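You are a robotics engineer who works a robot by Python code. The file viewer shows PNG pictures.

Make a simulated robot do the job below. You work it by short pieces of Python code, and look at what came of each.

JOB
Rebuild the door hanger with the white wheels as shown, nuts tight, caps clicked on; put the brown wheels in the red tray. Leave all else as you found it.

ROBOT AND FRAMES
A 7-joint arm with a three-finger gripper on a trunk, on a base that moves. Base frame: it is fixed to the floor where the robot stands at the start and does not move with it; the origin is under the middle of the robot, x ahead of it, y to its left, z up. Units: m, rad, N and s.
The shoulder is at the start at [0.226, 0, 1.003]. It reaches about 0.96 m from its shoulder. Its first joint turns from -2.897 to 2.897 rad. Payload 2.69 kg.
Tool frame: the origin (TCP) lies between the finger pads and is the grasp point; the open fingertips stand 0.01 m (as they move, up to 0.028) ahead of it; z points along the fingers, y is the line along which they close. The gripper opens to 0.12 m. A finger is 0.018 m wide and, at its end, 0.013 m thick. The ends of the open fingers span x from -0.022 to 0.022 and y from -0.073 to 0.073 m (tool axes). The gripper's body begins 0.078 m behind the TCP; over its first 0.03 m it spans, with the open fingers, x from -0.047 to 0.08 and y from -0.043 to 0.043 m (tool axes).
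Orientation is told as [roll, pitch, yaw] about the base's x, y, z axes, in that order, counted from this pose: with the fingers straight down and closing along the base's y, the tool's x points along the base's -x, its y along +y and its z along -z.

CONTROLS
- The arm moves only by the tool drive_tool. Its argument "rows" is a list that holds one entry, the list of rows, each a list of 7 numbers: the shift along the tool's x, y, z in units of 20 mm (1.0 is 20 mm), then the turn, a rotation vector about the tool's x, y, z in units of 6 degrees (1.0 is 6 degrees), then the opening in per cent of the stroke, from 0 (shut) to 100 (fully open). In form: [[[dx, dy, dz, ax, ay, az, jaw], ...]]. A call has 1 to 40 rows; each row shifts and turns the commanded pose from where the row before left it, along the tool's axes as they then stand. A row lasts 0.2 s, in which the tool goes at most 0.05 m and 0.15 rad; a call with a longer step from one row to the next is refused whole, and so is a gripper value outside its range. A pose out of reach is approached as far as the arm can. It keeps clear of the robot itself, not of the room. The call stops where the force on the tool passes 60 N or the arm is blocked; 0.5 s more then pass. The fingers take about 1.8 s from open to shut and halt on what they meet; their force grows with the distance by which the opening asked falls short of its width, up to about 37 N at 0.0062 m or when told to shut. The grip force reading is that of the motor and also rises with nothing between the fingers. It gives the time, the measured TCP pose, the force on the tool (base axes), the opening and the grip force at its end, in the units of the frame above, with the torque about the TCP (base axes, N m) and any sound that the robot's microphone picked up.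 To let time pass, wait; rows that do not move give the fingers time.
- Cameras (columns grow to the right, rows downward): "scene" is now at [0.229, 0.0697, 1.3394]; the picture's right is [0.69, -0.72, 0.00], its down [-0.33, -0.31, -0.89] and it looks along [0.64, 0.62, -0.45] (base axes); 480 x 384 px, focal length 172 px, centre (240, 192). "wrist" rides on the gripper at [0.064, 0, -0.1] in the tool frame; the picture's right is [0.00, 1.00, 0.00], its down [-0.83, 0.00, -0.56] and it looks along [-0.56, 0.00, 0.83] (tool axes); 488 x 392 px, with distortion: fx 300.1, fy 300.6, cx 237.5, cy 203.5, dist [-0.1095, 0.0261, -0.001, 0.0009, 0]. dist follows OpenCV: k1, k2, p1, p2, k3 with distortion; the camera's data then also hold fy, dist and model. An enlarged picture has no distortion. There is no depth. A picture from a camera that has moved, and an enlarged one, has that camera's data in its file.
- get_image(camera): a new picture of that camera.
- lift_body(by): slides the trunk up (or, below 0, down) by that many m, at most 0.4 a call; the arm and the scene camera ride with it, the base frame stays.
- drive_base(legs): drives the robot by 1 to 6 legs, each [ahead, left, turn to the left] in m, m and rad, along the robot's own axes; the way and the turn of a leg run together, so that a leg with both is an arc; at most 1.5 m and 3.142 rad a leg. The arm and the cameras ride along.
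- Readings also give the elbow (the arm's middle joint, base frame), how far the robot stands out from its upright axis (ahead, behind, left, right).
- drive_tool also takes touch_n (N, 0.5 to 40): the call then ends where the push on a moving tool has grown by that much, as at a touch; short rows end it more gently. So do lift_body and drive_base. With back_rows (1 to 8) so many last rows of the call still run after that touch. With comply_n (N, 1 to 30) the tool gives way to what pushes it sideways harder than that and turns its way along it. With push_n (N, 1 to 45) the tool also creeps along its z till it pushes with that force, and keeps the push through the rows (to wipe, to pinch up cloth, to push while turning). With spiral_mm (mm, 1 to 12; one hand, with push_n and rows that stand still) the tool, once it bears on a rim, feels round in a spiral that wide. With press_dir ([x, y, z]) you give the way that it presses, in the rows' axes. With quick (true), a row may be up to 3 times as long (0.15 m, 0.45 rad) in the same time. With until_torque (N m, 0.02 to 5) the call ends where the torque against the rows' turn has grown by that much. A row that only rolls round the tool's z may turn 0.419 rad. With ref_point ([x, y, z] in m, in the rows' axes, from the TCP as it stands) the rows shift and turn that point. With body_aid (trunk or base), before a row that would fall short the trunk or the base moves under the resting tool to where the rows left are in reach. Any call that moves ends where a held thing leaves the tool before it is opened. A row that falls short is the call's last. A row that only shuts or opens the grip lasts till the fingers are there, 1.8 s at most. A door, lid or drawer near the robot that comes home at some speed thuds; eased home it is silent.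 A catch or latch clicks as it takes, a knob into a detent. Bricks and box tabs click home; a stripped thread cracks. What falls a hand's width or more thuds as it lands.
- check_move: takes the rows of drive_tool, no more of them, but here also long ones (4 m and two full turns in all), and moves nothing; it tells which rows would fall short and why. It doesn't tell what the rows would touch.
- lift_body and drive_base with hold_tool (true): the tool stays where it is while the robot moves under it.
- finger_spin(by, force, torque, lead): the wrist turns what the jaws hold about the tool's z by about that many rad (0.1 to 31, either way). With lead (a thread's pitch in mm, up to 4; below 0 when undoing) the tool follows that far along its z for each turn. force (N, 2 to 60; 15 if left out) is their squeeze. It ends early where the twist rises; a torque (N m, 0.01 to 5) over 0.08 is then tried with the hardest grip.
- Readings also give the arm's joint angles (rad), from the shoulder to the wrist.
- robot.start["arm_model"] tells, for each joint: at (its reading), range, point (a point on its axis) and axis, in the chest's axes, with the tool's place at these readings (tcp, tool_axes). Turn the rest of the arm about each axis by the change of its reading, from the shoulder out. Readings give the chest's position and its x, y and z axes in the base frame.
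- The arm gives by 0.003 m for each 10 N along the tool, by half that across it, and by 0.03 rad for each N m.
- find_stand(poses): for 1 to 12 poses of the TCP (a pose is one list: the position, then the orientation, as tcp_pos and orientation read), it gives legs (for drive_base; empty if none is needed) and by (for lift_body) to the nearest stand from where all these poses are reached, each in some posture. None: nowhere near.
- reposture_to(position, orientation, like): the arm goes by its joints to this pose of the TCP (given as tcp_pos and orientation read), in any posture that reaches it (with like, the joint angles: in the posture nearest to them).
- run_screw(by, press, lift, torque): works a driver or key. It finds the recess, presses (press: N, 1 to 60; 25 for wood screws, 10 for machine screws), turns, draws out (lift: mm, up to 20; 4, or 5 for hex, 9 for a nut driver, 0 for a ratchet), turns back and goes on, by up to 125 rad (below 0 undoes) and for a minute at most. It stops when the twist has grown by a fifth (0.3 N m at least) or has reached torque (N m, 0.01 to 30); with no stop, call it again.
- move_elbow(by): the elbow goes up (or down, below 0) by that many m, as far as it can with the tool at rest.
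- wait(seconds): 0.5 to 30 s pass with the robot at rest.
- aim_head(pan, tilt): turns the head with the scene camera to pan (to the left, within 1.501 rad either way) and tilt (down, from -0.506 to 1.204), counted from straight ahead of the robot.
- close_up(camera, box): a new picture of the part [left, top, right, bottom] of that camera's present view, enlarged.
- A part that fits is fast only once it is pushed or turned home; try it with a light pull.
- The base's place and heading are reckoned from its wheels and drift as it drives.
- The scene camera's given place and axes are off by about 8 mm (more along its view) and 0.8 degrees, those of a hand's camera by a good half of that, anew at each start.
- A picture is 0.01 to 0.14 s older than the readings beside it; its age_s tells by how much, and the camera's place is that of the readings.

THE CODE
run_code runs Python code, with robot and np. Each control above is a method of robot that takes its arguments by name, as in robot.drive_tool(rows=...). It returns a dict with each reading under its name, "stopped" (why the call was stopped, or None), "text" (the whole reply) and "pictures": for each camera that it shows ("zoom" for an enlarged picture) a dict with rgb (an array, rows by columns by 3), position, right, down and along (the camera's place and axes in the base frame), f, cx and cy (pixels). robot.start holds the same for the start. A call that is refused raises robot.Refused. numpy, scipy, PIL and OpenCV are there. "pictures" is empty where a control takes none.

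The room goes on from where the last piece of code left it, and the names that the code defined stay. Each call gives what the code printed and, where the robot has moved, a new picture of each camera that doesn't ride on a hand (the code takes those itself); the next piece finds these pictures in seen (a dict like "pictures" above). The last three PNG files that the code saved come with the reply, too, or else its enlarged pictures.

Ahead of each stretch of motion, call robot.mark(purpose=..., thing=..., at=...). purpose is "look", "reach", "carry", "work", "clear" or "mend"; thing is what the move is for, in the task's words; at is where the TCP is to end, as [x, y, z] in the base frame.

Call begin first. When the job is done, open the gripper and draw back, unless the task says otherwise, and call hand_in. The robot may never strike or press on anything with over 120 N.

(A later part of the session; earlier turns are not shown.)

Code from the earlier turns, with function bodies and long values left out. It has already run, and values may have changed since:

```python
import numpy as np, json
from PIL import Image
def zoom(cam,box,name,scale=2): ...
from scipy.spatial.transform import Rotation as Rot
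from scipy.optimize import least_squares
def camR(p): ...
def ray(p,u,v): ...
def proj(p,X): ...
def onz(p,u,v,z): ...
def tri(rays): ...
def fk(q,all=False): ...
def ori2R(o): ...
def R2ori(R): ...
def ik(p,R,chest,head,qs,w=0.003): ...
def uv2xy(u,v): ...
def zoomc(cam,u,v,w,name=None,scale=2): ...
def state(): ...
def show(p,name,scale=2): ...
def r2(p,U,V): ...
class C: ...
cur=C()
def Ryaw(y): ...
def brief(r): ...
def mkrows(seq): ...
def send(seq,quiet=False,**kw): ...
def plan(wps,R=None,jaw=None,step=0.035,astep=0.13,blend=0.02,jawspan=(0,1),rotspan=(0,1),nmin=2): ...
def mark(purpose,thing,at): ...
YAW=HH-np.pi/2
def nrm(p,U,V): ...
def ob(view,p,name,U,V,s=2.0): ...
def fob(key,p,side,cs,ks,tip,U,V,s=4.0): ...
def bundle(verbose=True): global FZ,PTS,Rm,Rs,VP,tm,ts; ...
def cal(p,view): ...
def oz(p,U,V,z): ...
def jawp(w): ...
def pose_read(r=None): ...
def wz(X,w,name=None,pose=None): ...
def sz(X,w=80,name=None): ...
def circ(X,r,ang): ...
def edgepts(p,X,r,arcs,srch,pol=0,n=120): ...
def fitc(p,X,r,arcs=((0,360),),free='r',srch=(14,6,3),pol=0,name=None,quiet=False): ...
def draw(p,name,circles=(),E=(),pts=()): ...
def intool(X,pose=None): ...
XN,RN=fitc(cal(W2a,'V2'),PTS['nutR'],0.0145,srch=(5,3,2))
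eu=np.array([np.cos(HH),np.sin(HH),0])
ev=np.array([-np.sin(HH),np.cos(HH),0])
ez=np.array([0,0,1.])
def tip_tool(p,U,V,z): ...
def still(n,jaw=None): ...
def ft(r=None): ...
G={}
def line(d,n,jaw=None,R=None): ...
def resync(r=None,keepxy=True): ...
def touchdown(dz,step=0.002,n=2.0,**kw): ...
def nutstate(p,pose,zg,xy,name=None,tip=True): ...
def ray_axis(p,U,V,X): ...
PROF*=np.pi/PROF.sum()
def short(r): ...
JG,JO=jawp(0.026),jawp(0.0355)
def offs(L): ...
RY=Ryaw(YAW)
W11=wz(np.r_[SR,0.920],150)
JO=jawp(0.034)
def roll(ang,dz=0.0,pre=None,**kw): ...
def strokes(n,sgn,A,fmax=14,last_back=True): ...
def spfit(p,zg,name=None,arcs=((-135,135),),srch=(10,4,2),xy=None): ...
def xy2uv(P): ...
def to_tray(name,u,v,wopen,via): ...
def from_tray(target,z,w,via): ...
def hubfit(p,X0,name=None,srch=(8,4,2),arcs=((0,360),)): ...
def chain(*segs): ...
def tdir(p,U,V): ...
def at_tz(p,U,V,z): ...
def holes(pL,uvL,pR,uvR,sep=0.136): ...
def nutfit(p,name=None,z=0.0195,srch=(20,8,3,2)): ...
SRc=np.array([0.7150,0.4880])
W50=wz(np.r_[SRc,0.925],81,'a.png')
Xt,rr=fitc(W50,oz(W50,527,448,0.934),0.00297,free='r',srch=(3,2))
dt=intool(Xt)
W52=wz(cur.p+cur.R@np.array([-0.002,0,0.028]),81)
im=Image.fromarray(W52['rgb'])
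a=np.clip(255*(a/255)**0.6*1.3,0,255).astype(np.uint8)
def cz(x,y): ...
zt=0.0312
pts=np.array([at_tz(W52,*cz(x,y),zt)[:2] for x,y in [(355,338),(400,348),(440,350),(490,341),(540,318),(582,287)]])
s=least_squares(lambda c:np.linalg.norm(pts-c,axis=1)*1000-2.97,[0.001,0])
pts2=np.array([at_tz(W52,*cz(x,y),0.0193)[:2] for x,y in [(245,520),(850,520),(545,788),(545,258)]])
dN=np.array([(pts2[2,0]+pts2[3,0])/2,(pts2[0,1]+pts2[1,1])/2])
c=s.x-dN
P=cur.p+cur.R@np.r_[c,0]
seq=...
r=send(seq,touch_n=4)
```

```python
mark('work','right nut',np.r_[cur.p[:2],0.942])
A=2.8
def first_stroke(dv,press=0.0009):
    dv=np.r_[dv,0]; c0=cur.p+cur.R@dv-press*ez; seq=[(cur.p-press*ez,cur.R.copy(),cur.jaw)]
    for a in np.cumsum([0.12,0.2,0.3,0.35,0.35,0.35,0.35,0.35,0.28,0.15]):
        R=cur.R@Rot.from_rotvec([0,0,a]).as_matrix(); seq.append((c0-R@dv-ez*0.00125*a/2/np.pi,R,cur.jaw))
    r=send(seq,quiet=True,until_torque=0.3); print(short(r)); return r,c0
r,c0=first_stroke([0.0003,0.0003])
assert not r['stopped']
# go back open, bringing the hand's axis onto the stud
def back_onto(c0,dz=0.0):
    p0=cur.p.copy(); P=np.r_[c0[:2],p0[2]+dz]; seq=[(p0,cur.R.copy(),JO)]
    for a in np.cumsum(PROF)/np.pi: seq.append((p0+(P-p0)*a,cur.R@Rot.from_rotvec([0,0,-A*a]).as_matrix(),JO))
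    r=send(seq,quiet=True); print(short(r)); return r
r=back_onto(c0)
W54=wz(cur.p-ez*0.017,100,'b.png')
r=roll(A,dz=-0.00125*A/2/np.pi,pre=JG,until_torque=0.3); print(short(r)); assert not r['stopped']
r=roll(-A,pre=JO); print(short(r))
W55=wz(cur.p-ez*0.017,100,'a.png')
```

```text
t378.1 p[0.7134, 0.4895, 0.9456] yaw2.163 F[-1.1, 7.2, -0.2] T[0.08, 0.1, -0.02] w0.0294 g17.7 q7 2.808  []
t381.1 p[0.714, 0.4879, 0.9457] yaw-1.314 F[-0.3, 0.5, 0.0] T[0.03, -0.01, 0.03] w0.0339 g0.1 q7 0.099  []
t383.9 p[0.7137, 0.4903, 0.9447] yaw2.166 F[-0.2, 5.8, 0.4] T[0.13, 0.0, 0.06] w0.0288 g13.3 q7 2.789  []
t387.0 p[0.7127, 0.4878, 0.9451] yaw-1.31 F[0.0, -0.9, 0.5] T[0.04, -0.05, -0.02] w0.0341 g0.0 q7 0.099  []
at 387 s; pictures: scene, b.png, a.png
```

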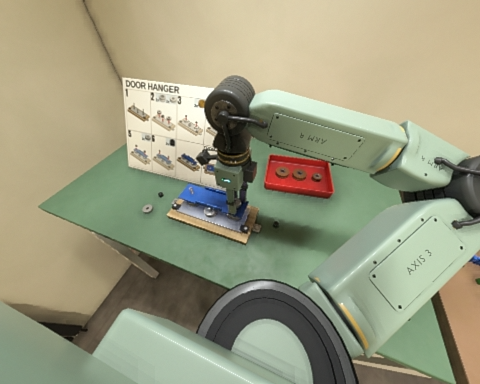

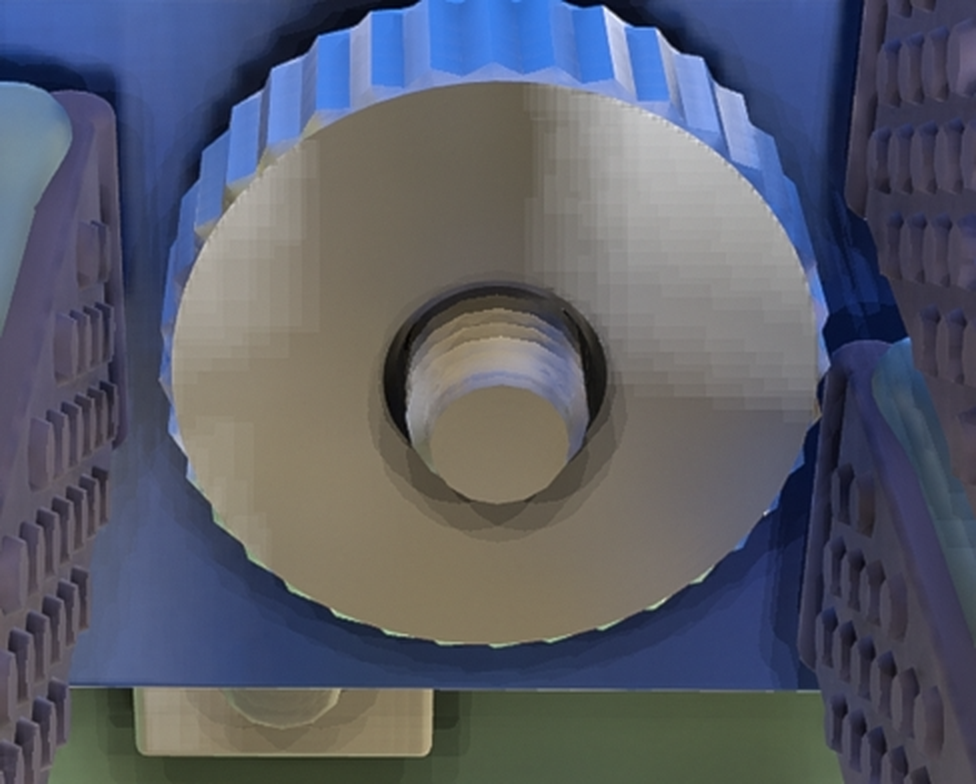

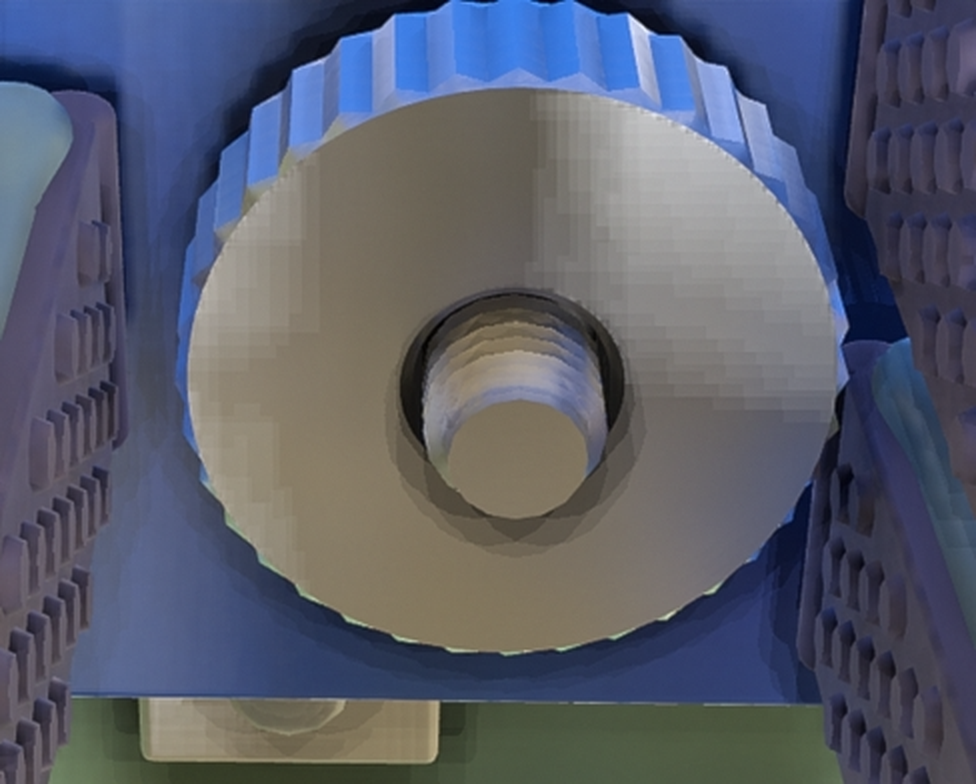

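```python
def roll2(ang,dP,pre,prof=None,**kw):
    seq=[(cur.p.copy(),cur.R.copy(),pre)]; p0,R0_=cur.p.copy(),cur.R.copy()
    f=np.cumsum(PROF)/np.pi if prof is None else np.cumsum(prof)/np.sum(prof)
    for a in f: seq.append((p0+np.array(dP)*a,R0_@Rot.from_rotvec([0,0,ang*a]).as_matrix(),pre))
    r=send(seq,quiet=True,**kw)
    if r['stopped']:
        _,Rr=pose_read(r); w=Rot.from_matrix(R0_.T@Rr).as_rotvec()[2]; a=w/ang
        cur.R=R0_@Rot.from_rotvec([0,0,w]).as_matrix(); cur.p=p0+np.array(dP)*a; print('stopped at',w)
    return r
LEAD=0.00125*A/2/np.pi
cur_shift=np.array([-0.0002,0.0007,0])
r=send([(cur.p+0.0004*eu,cur.R.copy(),JO)],quiet=True)
for i in range(6):
    r=roll2(A,cur_shift-ez*LEAD,JG,until_torque=0.2); print(i,short(r))
    if r['stopped']: break
    r=roll2(-A,-cur_shift,JO)
    assert np.linalg.norm(r['contact_force'])<5
W55=wz(cur.p-ez*0.017,100,'a.png')
```

```text
0 t389.9 p[0.714, 0.4892, 0.9449] yaw2.166 F[-2.0, 2.6, -0.2] T[-0.01, 0.02, 0.03] w0.0293 g13.6 q7 2.801  []
1 t395.2 p[0.7137, 0.4901, 0.9433] yaw2.168 F[2.1, 3.7, -0.2] T[0.09, 0.04, 0.02] w0.0292 g13.3 q7 2.791  []
2 t400.5 p[0.7146, 0.4895, 0.9425] yaw2.162 F[2.7, 1.5, -0.6] T[0.04, 0.02, 0.05] w0.0289 g13.2 q7 2.801  []
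3 t406.3 p[0.7137, 0.4902, 0.9426] yaw2.165 F[0.9, 0.5, -0.1] T[-0.05, 0.04, 0.0] w0.0289 g13.5 q7 2.808  []
4 t411.6 p[0.7138, 0.4901, 0.941] yaw2.166 F[1.1, -0.6, 0.1] T[0.0, 0.01, -0.01] w0.0291 g13.5 q7 2.798  []
5 t416.9 p[0.714, 0.4885, 0.9417] yaw2.165 F[0.7, -0.9, 2.6] T[0.02, -0.02, 0.05] w0.0287 g12.9 q7 2.805  []
at 420 s; pictures: scene, a.png
```

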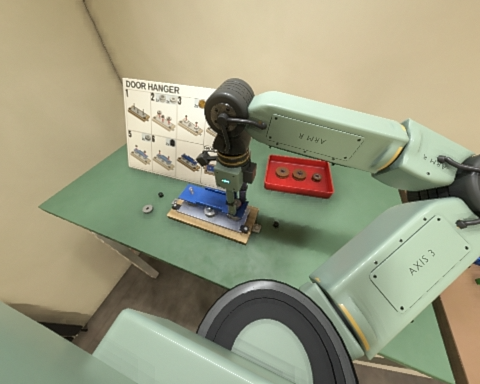

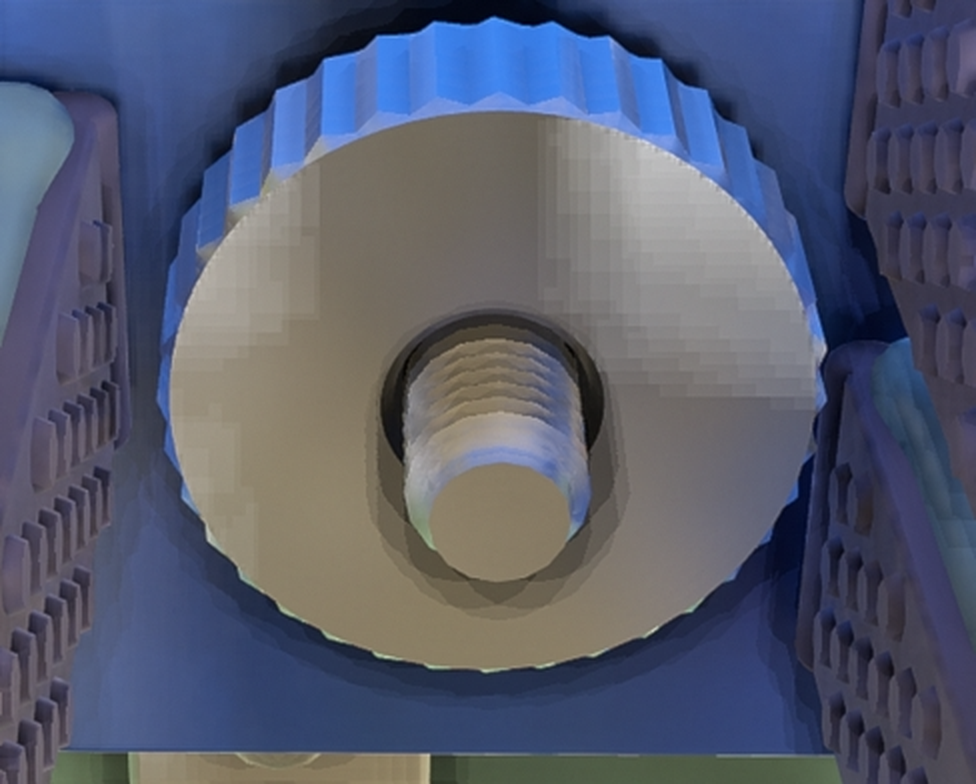

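```python
def tipover(p,UV,name=None):
    X,_=fitc(p,cur.p+cur.R@np.array([0,0.0003,0.0185]),RN,arcs=[(-50,50),(130,230)],free='z',srch=(14,6,3,2),name=name); print('nut',intool(X)*1000)
    t=(ray_axis(p,*UV,X)[2]-X[2])*1000; print('tip over nut',t); return X,t
X,t=tipover(W55,(499,522),'b.png')
r=roll2(A,cur_shift*0.6-ez*LEAD,jawp(0.022),prof=[1]*14,until_torque=0.25); brief(r)
```

```text
fit [715.91 487.13 925.26] dia 28.98 n 66 inl 65 med 0.023
nut [-0.8883  0.2725 17.18  ]
tip over nut 9.392235009077709
time_s:425.0 | tcp_pos:[0.715, 0.4898, 0.9416] | orientation:[0.003, 0.0, 2.17] | contact_force:[0.2, 0.7, 1.8] | ft_torque:[-0.17, 0.0, 0.15] | width:0.0289 | gripper_force:36.0 | joint angles:[0.866, 2.009, -1.145, 2.328, -0.97, 1.55, 2.787] | chest position:[0.3948, 0.2592, 0.9971]
  >> joints allow a turn about the tool's z of: [0.175, -5.934]
at 425 s; pictures: scene, b.png
```

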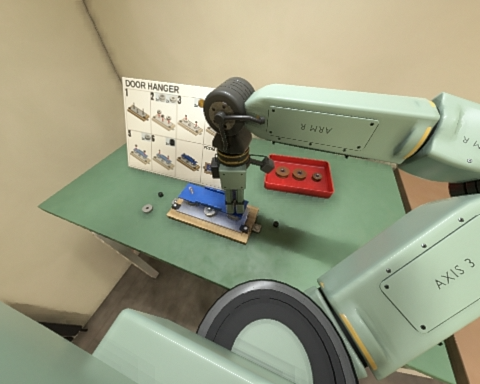

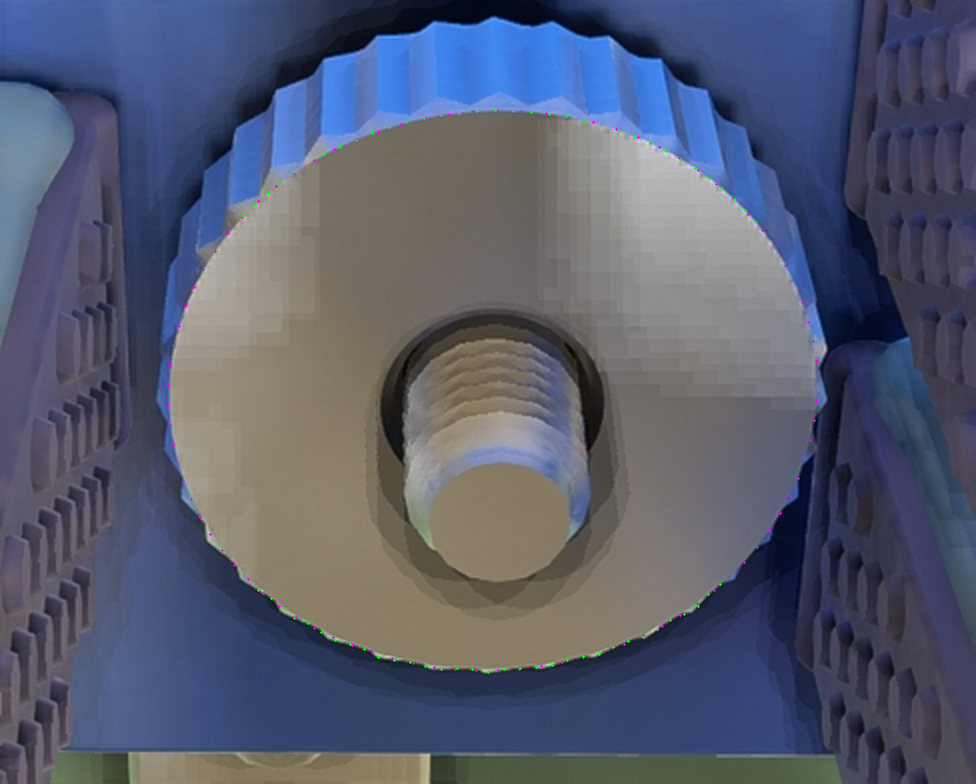

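```python
r=roll2(-A,-cur_shift*0.6+0.0012*ez-0.0004*ev,JO); print(short(r))
W56=wz(cur.p-ez*0.017,100,'a.png')
r=roll2(1.5,np.zeros(3),0,prof=[1]*25,until_torque=0.5); brief(r)
```

```text
t427.6 p[0.7143, 0.4887, 0.9415] yaw-1.314 F[-0.3, 0.3, 0.5] T[0.01, 0.0, 0.01] w0.0339 g0.0 q7 0.113  []
stopped at 0.7422046020558118
time_s:433.2 | tcp_pos:[0.7137, 0.4891, 0.9412] | orientation:[0.001, 0.004, -2.061] | contact_force:[-1.1, 0.8, -0.2] | ft_torque:[-0.02, 0.06, -0.14] | width:0.0288 | gripper_force:37.2 | joint angles:[0.829, 1.934, -1.122, 2.33, -1.007, 1.618, 0.784] | chest position:[0.3949, 0.2593, 0.9971]
  >> joints allow a turn about the tool's z of: [2.269, -3.84]
  >> stopped in row 14: the torque grew by the amount asked; the commanded pose is now the measured one
  STOPPED: stopped in row 14: the torque grew by the amount asked; the commanded pose is now the measured one
at 433 s; pictures: scene, a.png
```

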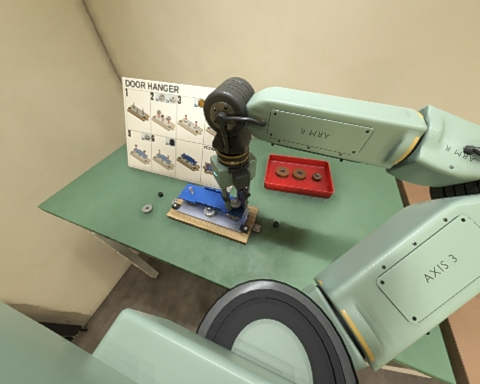

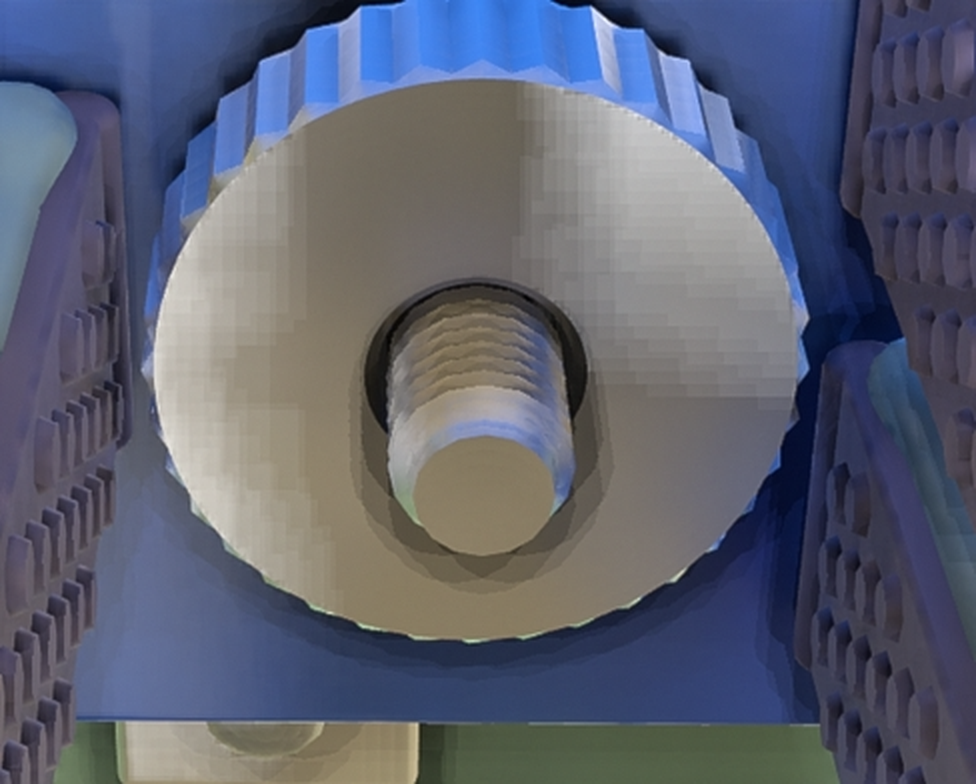

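```python
cur.p,cur.R=pose_read(r); cur.p=cur.p+[0.0006,-0.0003,0]
cur.R=Ryaw(R2ori(cur.R)[2]-0.003)
X,t=tipover(W56,(483,495))
W57=wz(cur.p-ez*0.017,100,'a.png')
print('as found',(ray_axis(W11,484,502,(fitc(W11,np.r_[0.7139,0.4884,0.9235],RN,arcs=[(-50,50),(130,230)],free='z',srch=(6,3,2))[0]))[2]-fitc(W11,np.r_[0.7139,0.4884,0.9235],RN,arcs=[(-50,50),(130,230)],free='z',srch=(6,3,2),quiet=True)[0][2])*1000)
```

```text
fit [713.8  491.14 925.09] dia 28.98 n 24 inl 22 med 0.053
nut [ 1.8212 -1.5447 16.113 ]
tip over nut 15.693330813439044
fit [713.55 489.35 925.26] dia 28.98 n 53 inl 36 med 0.071
as found 10.274059970172722
at 433 s; pictures: a.png
```

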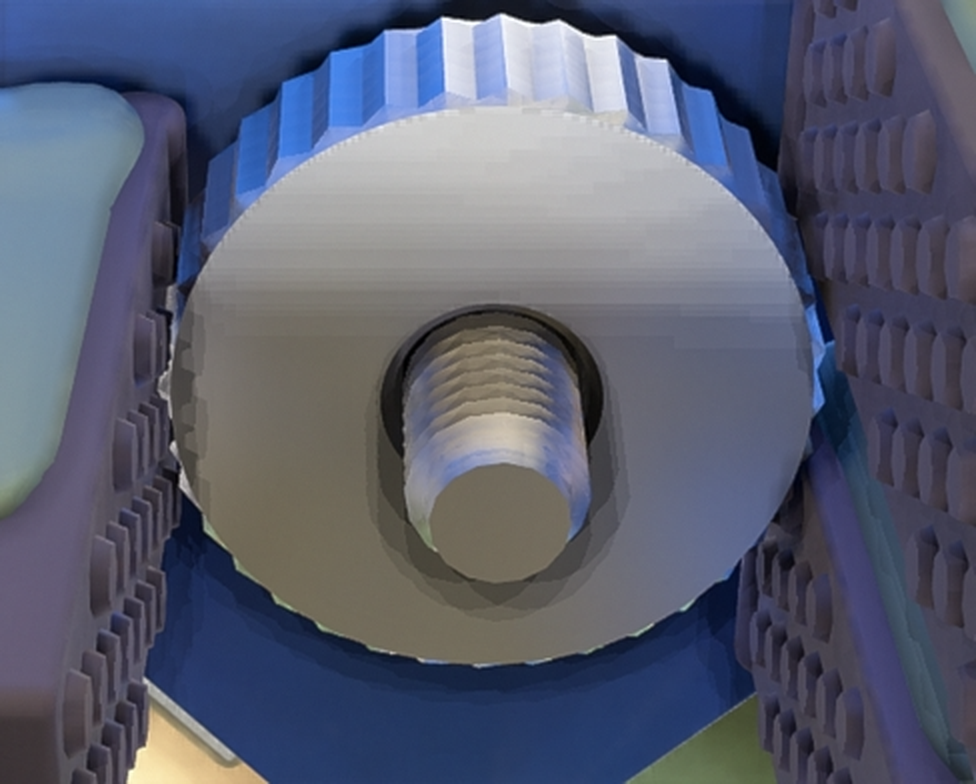

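```python
def tipover2(p,U,vn,vf,Ut,vt):
    a,b=at_tz(p,U,vn,0.018),at_tz(p,U,vf,0.018); k=2*RN/np.linalg.norm(a-b); z=tm[2]+(0.018-tm[2])*k
    c=(at_tz(p,U,vn,z)+at_tz(p,U,vf,z))/2; d=tdir(p,Ut,vt); t=(c[0]-tm[0])/d[0]
    return c*1000,(z-(tm[2]+t*d[2]))*1000
print('as found',tipover2(W11,481,225,595.5,484,502.5))
print('before last two strokes',tipover2(W55,493,111,669,499,522))
print('before last stroke',tipover2(W56,476,79,639,483,495))
print('now',tipover2(W57,491,106,663,499,523))
```

```text
as found (array([-0.3409, -0.1576, 18.3192]), np.float64(10.21613748429985))
before last two strokes (array([-1.0651,  0.32  , 17.5647]), np.float64(9.50754981321876))
before last stroke (array([-0.1244, -0.4344, 18.7065]), np.float64(10.012358662777638))
now (array([-1.0568,  0.2457, 18.0431]), np.float64(10.076517812788468))
at 433 s; pictures: none, as the robot has not moved
```

```python
y0=cur.r['orientation'][2]; q70=cur.r['joint angles'][6]
r=roll2(0.6,np.zeros(3),0,prof=[1]*20,until_torque=0.75); brief(r); print('turned',y0-r['orientation'][2],r['joint angles'][6]-q70)
W58=wz(cur.p-ez*0.017,100,'a.png')
```

```text
time_s:439.4 | tcp_pos:[0.7138, 0.489, 0.9412] | orientation:[0.003, 0.006, -2.637] | contact_force:[0.9, 0.2, 0.2] | ft_torque:[0.04, 0.03, 0.49] | width:0.0288 | gripper_force:36.6 | joint angles:[0.831, 1.939, -1.122, 2.33, -1.005, 1.614, 1.354] | chest position:[0.3949, 0.2593, 0.9969]
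  >> joints allow a turn about the tool's z of: [1.745, -4.538]
turned 0.5760000000000001 0.5700000000000001
at 439 s; pictures: scene, a.png
```

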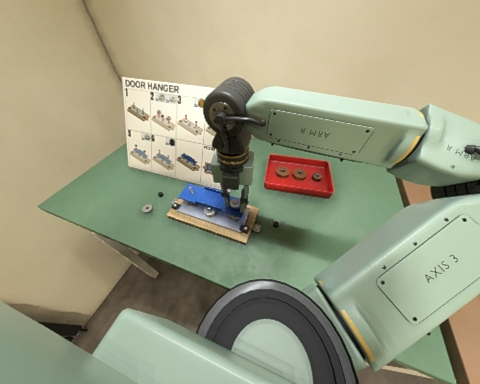

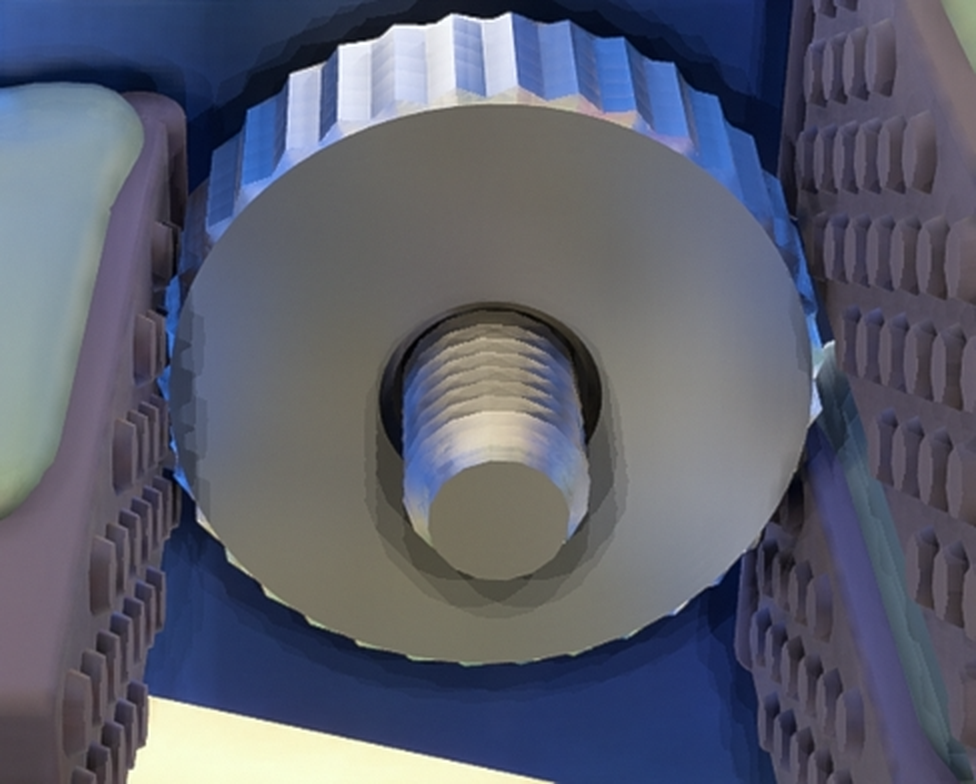

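```python
def tool_pic(p):
    q=dict(p); R=Ryaw(YAW); q['position']=R@tm; q['right'],q['down'],q['along']=(R@Rm).T; return q
def prec(p,zn,UVt,Un,vn,vf):
    q=tool_pic(p); R=Ryaw(YAW)
    c=(at_tz(p,Un,vn,zn)+at_tz(p,Un,vf,zn))/2
    X,_=fitc(q,R@c,RN,arcs=[(-45,45),(135,225)],free='z',srch=(2,1.5),quiet=True)
    Xb,rb=fitc(q,X,0.005,arcs=[(-80,80)],free='r',srch=(2,1.5),pol=1,quiet=True)
    Xt,rt=fitc(q,oz(q,*UVt,X[2]+0.010),0.00297,free='r',srch=(2,1.5),quiet=True)
    dn,db,dt=R.T@X,R.T@Xb,R.T@Xt
    k=(dt[2]-tm[2])/(tm[0]-dt[0])
    return 'nut',dn*1000,'bore',db[:2]*1000,round(rb*2000,2),'tip dia',round(rt*2000,3),'over',round(10+(dn[0]-dt[0])*k*1000,3)
print('found',prec(W11,0.0183,(484,502.5),481,225,595.5))
print('55',prec(W55,0.0176,(499,522),493,111,669))
print('56',prec(W56,0.0187,(483,495),476,79,639))
print('57',prec(W57,0.018,(499,523),491,106,663))
print('58',prec(W58,0.018,(498,521),490,104,661))
```

```text
found ('nut', array([-0.1559, -0.2442, 17.905 ]), 'bore', array([-0.4646, -0.2808]), np.float64(10.27), 'tip dia', np.float64(5.949), 'over', np.float64(10.123))
55 ('nut', array([-0.9317,  0.2852, 17.2814]), 'bore', array([-0.8938,  0.2787]), np.float64(10.02), 'tip dia', np.float64(5.928), 'over', np.float64(9.503))
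56 ('nut', array([ 0.0653, -0.4363, 18.293 ]), 'bore', array([ 0.1281, -0.4566]), np.float64(9.98), 'tip dia', np.float64(5.953), 'over', np.float64(9.996))
57 ('nut', array([-0.8544,  0.2695, 17.5833]), 'bore', array([-0.7842,  0.2637]), np.float64(9.96), 'tip dia', np.float64(5.951), 'over', np.float64(9.984))
58 ('nut', array([-0.7857,  0.1962, 17.61  ]), 'bore', array([-0.7069,  0.1984]), np.float64(9.98), 'tip dia', np.float64(5.958), 'over', np.float64(9.927))
at 439 s; pictures: none, as the robot has not moved
```

```python
yaw_now=R2ori(cur.R)[2]; print(yaw_now)
cur.R=ori2R([0.001,0.004,yaw_now])
mark('clear','right nut',np.r_[cur.p[:2],0.97])
r=send(still(1,jawp(0.035)),quiet=True); print(short(r))
T=G['nutL_park'].copy(); T[2]=0.8815
mark('reach','left nut',T)
seq=plan([np.r_[cur.p[:2],0.984],np.r_[T[:2],0.98],np.r_[T[:2],0.895]],R=RY,jaw=jawp(0.043),jawspan=(0.15,0.7),rotspan=(0.06,0.75),blend=0.028,step=0.04)
c=robot.check_move(rows=[mkrows(seq)])['text']; assert 'every row' in c,c
r=send(seq)
W48=wz(np.r_[T[:2],0.860],150)
X,d=nutfit(W48,'a.png',z=cur.p[2]-0.8605,srch=(26,10,3,2))
```

```text
-2.6639999999999997
t440.0 p[0.7133, 0.4886, 0.941] yaw-2.651 F[0.3, 0.2, -0.6] T[-0.04, 0.0, 0.02] w0.0343 g0.1 q7 1.372  []
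cmd [0.5802 0.7289 0.895 ] [ 0.      0.     -1.3188]
time_s:443.9 | tcp_pos:[0.5773, 0.7276, 0.8944] | orientation:[0.0, 0.002, -1.308] | contact_force:[-0.6, -0.2, 0.5] | ft_torque:[0.01, -0.01, -0.01] | width:0.0423 | gripper_force:0.1 | joint angles:[-0.105, 1.868, -1.417, 1.929, -1.239, 1.604, 0.492] | chest position:[0.3957, 0.2601, 0.9954]
  >> joints allow a turn about the tool's z of: [2.618, -3.491]
fit [584.01 730.24 860.88] dia 28.98 n 73 inl 62 med 0.039
nut [ 0.3393  3.9752 34.1184]
at 444 s; pictures: scene, a.png
```

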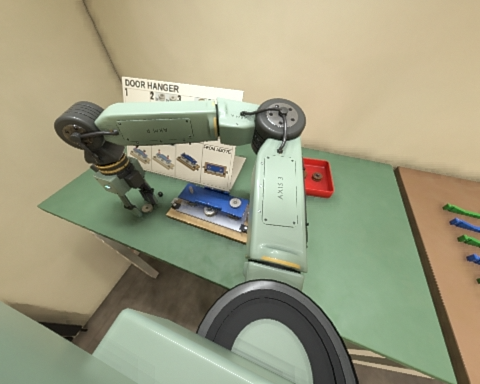

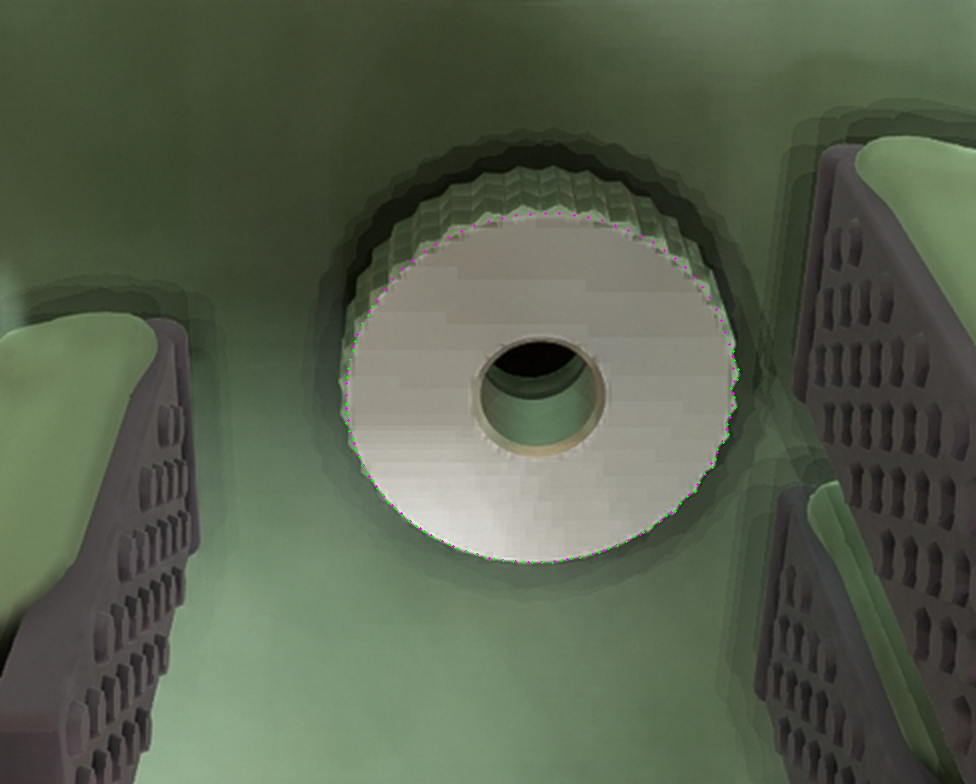

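```python
Rtrue=Ryaw(YAW+0.007)
cur.p=np.r_[0.5806,0.7289,0.8608]-Rtrue@d; cur.R=Rtrue; print(cur.p)
P=np.r_[0.5806,0.7289,0.8608]-RY@np.array([0.0,0.0005,0.0195])
r=send(plan([P],R=RY,jaw=jawp(0.040),step=0.008)+[(P,RY,jawp(0.037)),(P,RY,jawp(0.025))],quiet=True); print(short(r))
assert abs(r['width']-0.029)<0.0012
SLc=np.array([0.6808,0.6200])
mark('carry','left nut',np.r_[SLc,0.947])
seq=plan([np.r_[cur.p[:2],0.982],np.r_[SLc-0.0005*eu[:2],0.982]],blend=0.035,step=0.035)
r=send(seq)
W49=wz(cur.p-ez*0.02,150); X,dN=nutfit(W49,'b.png',srch=(10,4,2))
W50=wz(np.r_[SLc,0.915],81,'a.png')
```

```text
[0.5768 0.7276 0.8949]
t446.0 p[0.5789, 0.7294, 0.8818] yaw-1.316 F[-0.2, 0.8, 0.3] T[0.02, -0.01, 0.0] w0.0288 g18.3 q7 0.496  []
cmd [0.6803 0.6199 0.982 ] [ 0.      0.     -1.3188]
time_s:448.2 | tcp_pos:[0.6802, 0.6209, 0.982] | orientation:[0.001, 0.002, -1.314] | contact_force:[0.2, 0.3, -0.3] | ft_torque:[-0.02, 0.05, 0.01] | width:0.0288 | gripper_force:17.6 | joint angles:[0.307, 1.888, -1.143, 2.019, -1.089, 1.791, 0.274] | chest position:[0.3957, 0.2602, 0.9954]
  >> joints allow a turn about the tool's z of: [2.793, -3.316]
fit [681.   619.55 960.97] dia 28.98 n 75 inl 75 med 0.033
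nut [-0.4878  0.5763 21.0328]
at 448 s; pictures: scene, b.png, a.png
```

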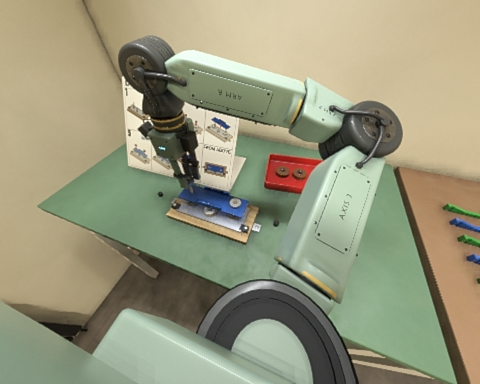

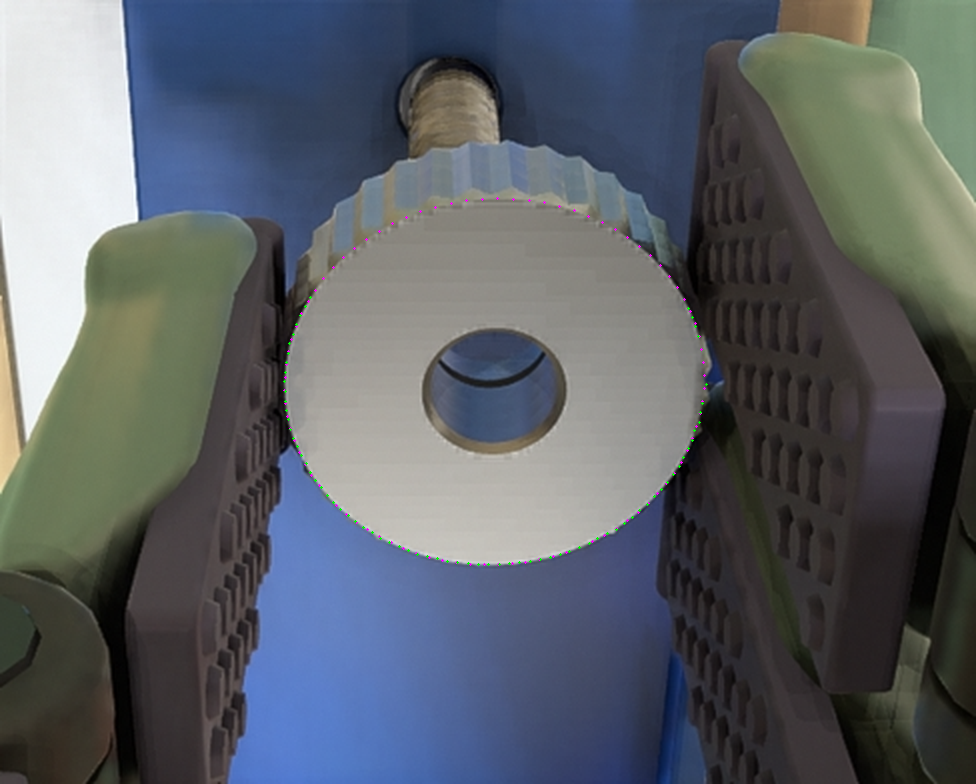

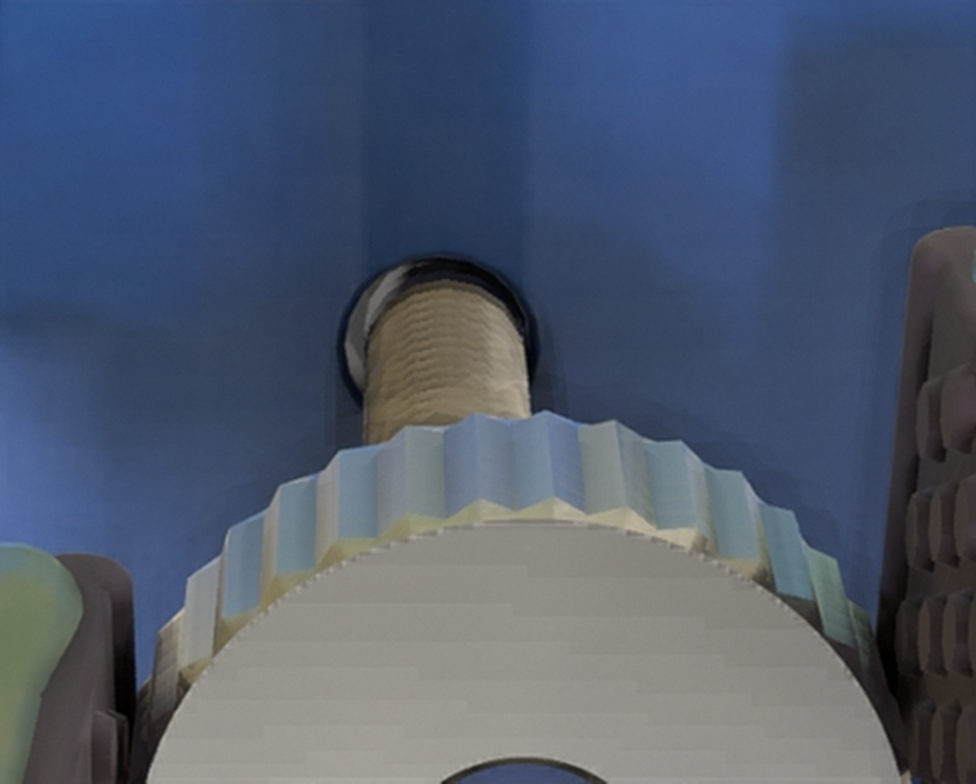

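```python
Xh_,rh=fitc(W50,oz(W50,438,345,0.911),0.0048,arcs=[(-110,110)],free='r',srch=(4,2),pol=1); dh=intool(Xh_); print('hole',dh*1000)
sy=(at_tz(W50,364,420,0.062)+at_tz(W50,530,420,0.062))/2; print('stud',sy*1000)
Xb,rb=fitc(W49,cur.p+cur.R@dN,0.005,free='r',srch=(4,2),pol=1); print('bore',intool(Xb)*1000)
tgt=np.array([dh[0],sy[1]])
P=cur.p+cur.R@np.r_[tgt-dN[:2],0]; print((tgt-dN[:2])*1000)
r=send(plan([np.r_[P[:2],0.934+dN[2]+0.012+0.0025]],step=0.006),quiet=True); print(short(r))
W52=wz(cur.p+cur.R@np.array([-0.002,0,0.028]),81)
def crop(p,name):
    a=p['rgb'].astype(float); a=np.clip(255*(a/255)**0.6*1.2,0,255).astype(np.uint8)
    Image.fromarray(a).crop((144,116,344,276)).resize((1000,800),Image.LANCZOS).save(name)
crop(W52,'a.png')
W53=wz(np.r_[SLc,0.911],130,'b.png')
```

```text
fit [678.38 620.15 911.  ] dia 9.92 n 61 inl 61 med 0.027
hole [ 0.7448 -1.8046 71.    ]
stud [ 0.8079 -1.523  62.    ]
fit [680.98 619.55 960.97] dia 10.01 n 120 inl 120 med 0.003
bore [-0.4794  0.5618 21.0328]
[ 1.2326 -2.0993]
t449.3 p[0.6787, 0.6204, 0.9688] yaw-1.316 F[0.1, 0.0, -1.3] T[-0.02, -0.02, 0.0] w0.0288 g17.4 q7 0.286  []
at 449 s; pictures: scene, a.png, b.png
```

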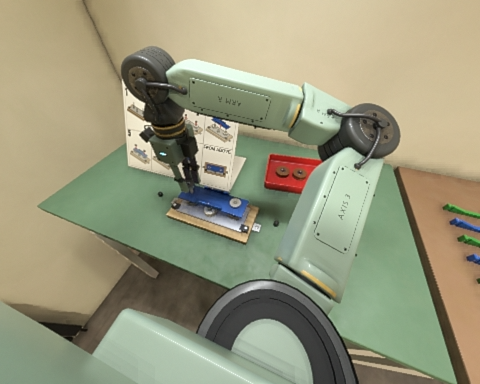

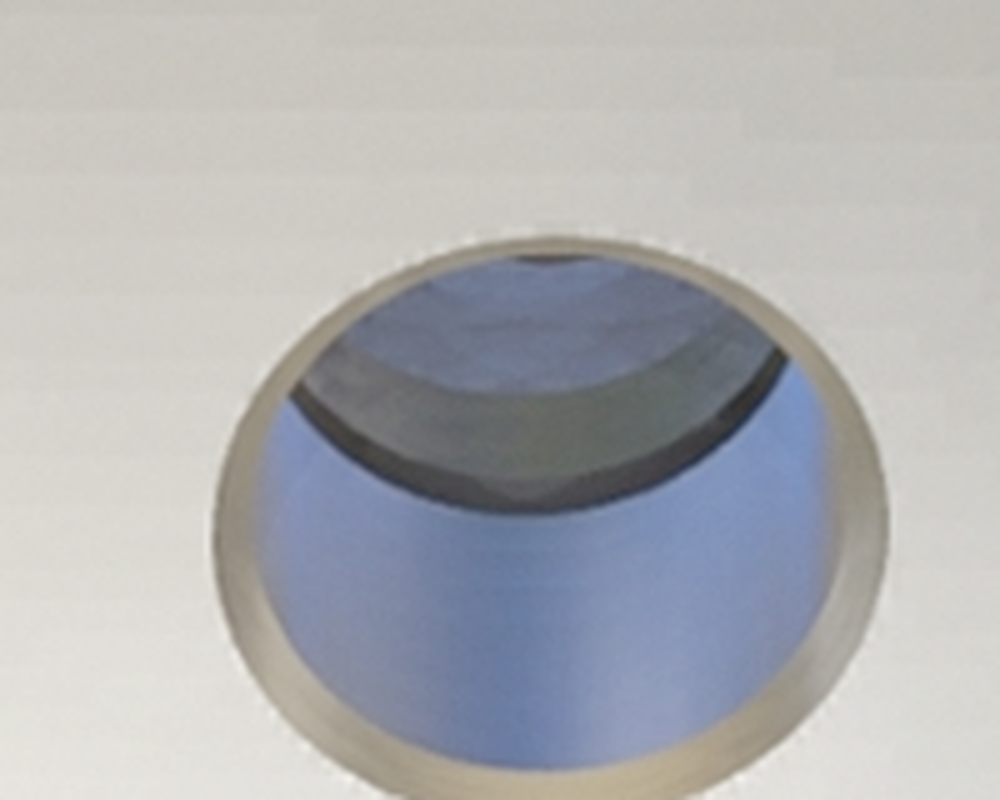

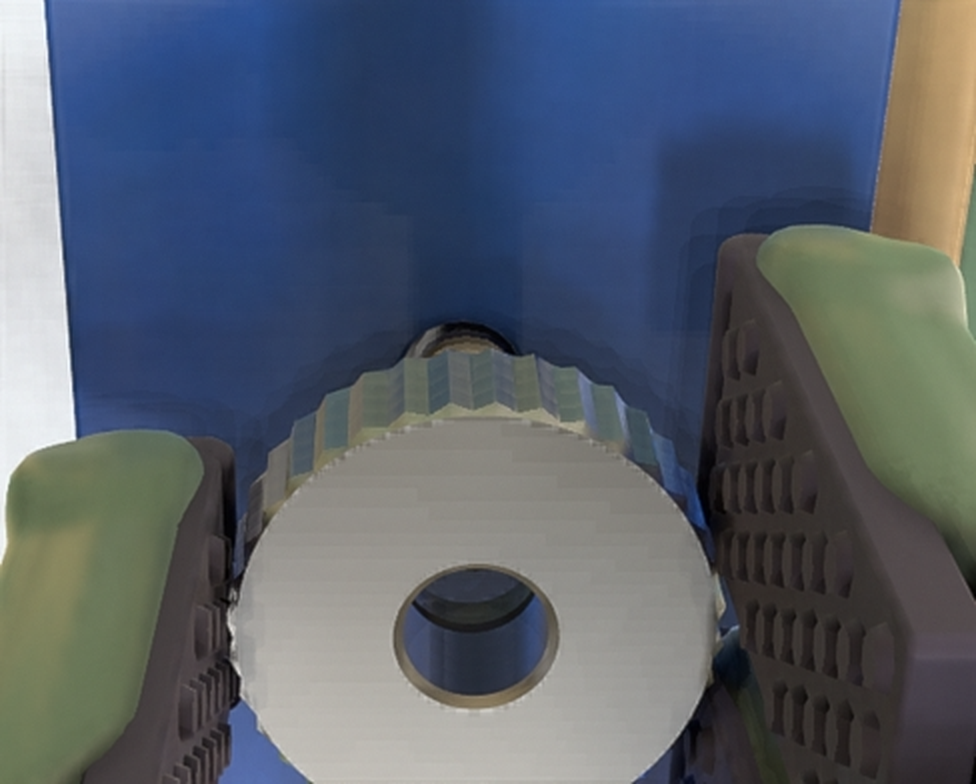

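```python
zt=cur.p[2]-0.934-0.0004
e=at_tz(W52,*cz(548,264),zt); print('tip centre',(e[:2]+[0.00297,0])*1000,'bore',dN*1000)
n_=at_tz(W53,462,319,cur.p[2]-0.911-0.0004); print('hole centre',(n_[:2]-[0.00496,-0.0003])*1000)
c=((e[:2]+[0.00297,0])+(n_[:2]-[0.00496,-0.0003]))/2-dN[:2]; print(c*1000)
assert np.linalg.norm(c)<0.0016
P=cur.p+cur.R@np.r_[c*0.8,0]
seq=[(P-ez*z,RY,cur.jaw) for z in np.cumsum([0.0005,0.0015,0.002,0.002,0.003,0.003,0.003,0.002,0.0015,0.0015,0.0015,0.0015,0.0015])]
r=send(seq,touch_n=4)
if r['stopped']: resync(r)
W51=wz(cur.p-ez*0.017,100,'a.png')
```

```text
tip centre [-0.362   1.1028] bore [-0.4878  0.5763 21.0328]
hole centre [0.1456 0.9563]
[0.3796 0.4532]
cmd [0.6783 0.6209 0.945 ] [ 0.      0.     -1.3188]
time_s:452.2 | tcp_pos:[0.6784, 0.6208, 0.9491] | orientation:[0.0, 0.0, -1.316] | contact_force:[0.4, -0.3, 0.6] | ft_torque:[-0.01, 0.01, -0.04] | width:0.0288 | gripper_force:17.5 | joint angles:[0.312, 1.854, -1.197, 2.075, -1.138, 1.744, 0.291] | chest position:[0.3957, 0.2602, 0.9954]
  >> joints allow a turn about the tool's z of: [2.793, -3.316]
  >> stopped in row 12: the force on the tool changed by as much as was asked; the commanded pose now lies on the row's line, as far along as the tool got
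  STOPPED: stopped in row 12: the force on the tool changed by as much as was asked; the commanded pose now lies on the row's line, as far along as the tool got
at 452 s; pictures: scene, a.png
```

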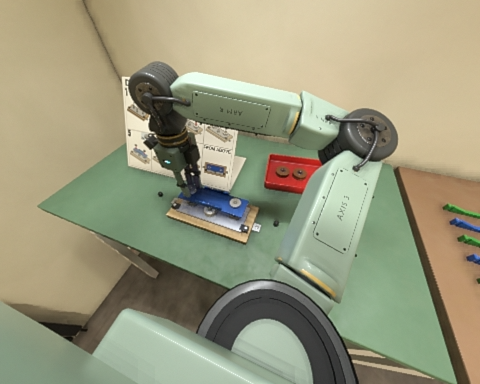

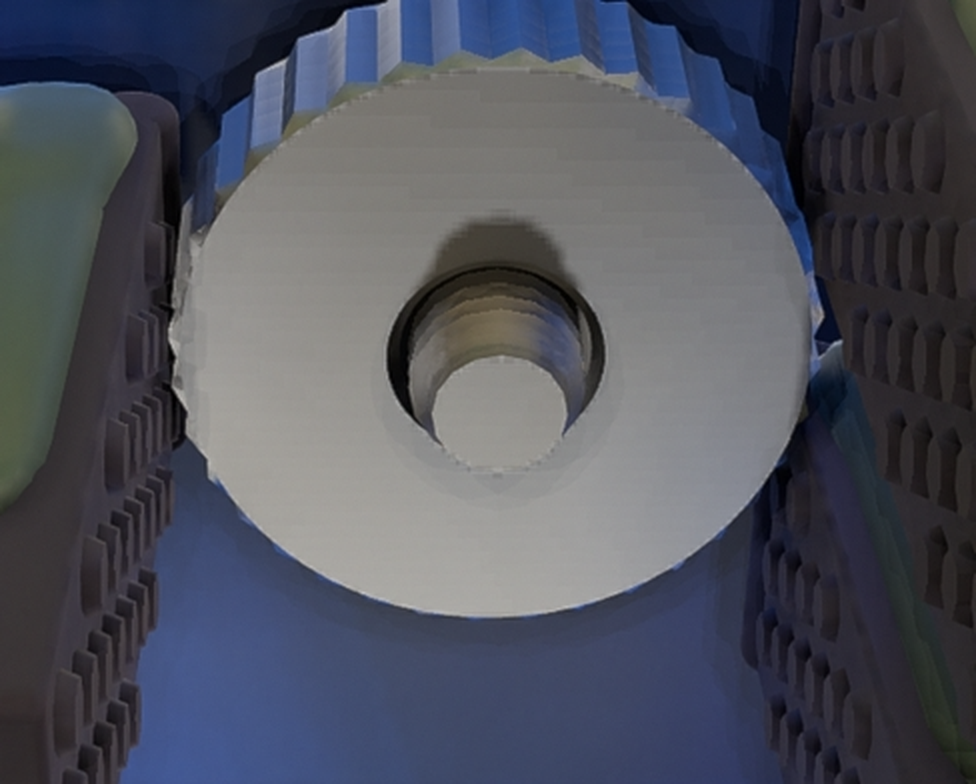

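```python
mark('work','left nut',np.r_[cur.p[:2],0.942])
A=2.65; LEAD=0.00125*A/2/np.pi
print('start',prec(W51,0.0208,(499,413),494,70,617))
def first_stroke(dv,press=0.0009,shift=np.zeros(3)):
    dv=np.r_[dv,0]; c0=cur.p+cur.R@dv-press*ez; seq=[(cur.p-press*ez,cur.R.copy(),cur.jaw)]
    pr=np.array([0.12,0.2,0.3,0.35,0.35,0.35,0.35,0.35,0.28,0.15]); pr*=A/pr.sum()
    for a in np.cumsum(pr):
        R=cur.R@Rot.from_rotvec([0,0,a]).as_matrix(); seq.append((c0-R@dv-ez*0.00125*a/2/np.pi+shift*a/A,R,cur.jaw))
    r=send(seq,quiet=True,until_torque=0.3); print(short(r)); return r,c0
r,c0=first_stroke([-0.0003,0.0003])
assert not r['stopped']
r=back_onto(c0,dz=-0.001)
for i in range(2):
    r=roll2(A,-ez*LEAD,JG,until_torque=0.25); print(i,short(r)); assert not r['stopped']
    r=roll2(-A,np.zeros(3),JO); assert np.linalg.norm(r['contact_force'])<5
W55=wz(cur.p-ez*0.017,100,'a.png')
```

```text
start ('nut', array([-0.6512,  0.5625, 21.2497]), 'bore', array([-0.56  ,  0.5638]), np.float64(9.97), 'tip dia', np.float64(5.697), 'over', np.float64(5.02))
t454.8 p[0.6795, 0.6217, 0.9503] yaw2.313 F[2.0, -1.7, 3.4] T[-0.04, -0.01, 0.05] w0.0288 g17.6 q7 2.868  []
t457.9 p[0.68, 0.621, 0.9468] yaw-1.308 F[-0.7, -0.7, -0.3] T[-0.01, 0.01, -0.01] w0.0339 g0.0 q7 0.297  []
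0 t460.7 p[0.6803, 0.6195, 0.9472] yaw2.317 F[2.9, -3.2, 0.2] T[-0.08, -0.09, 0.01] w0.0293 g12.4 q7 2.889  []
1 t465.9 p[0.6802, 0.6197, 0.9439] yaw2.318 F[2.2, -3.1, 0.4] T[-0.08, -0.05, 0.02] w0.0293 g12.4 q7 2.875  []
at 469 s; pictures: scene, a.png
```

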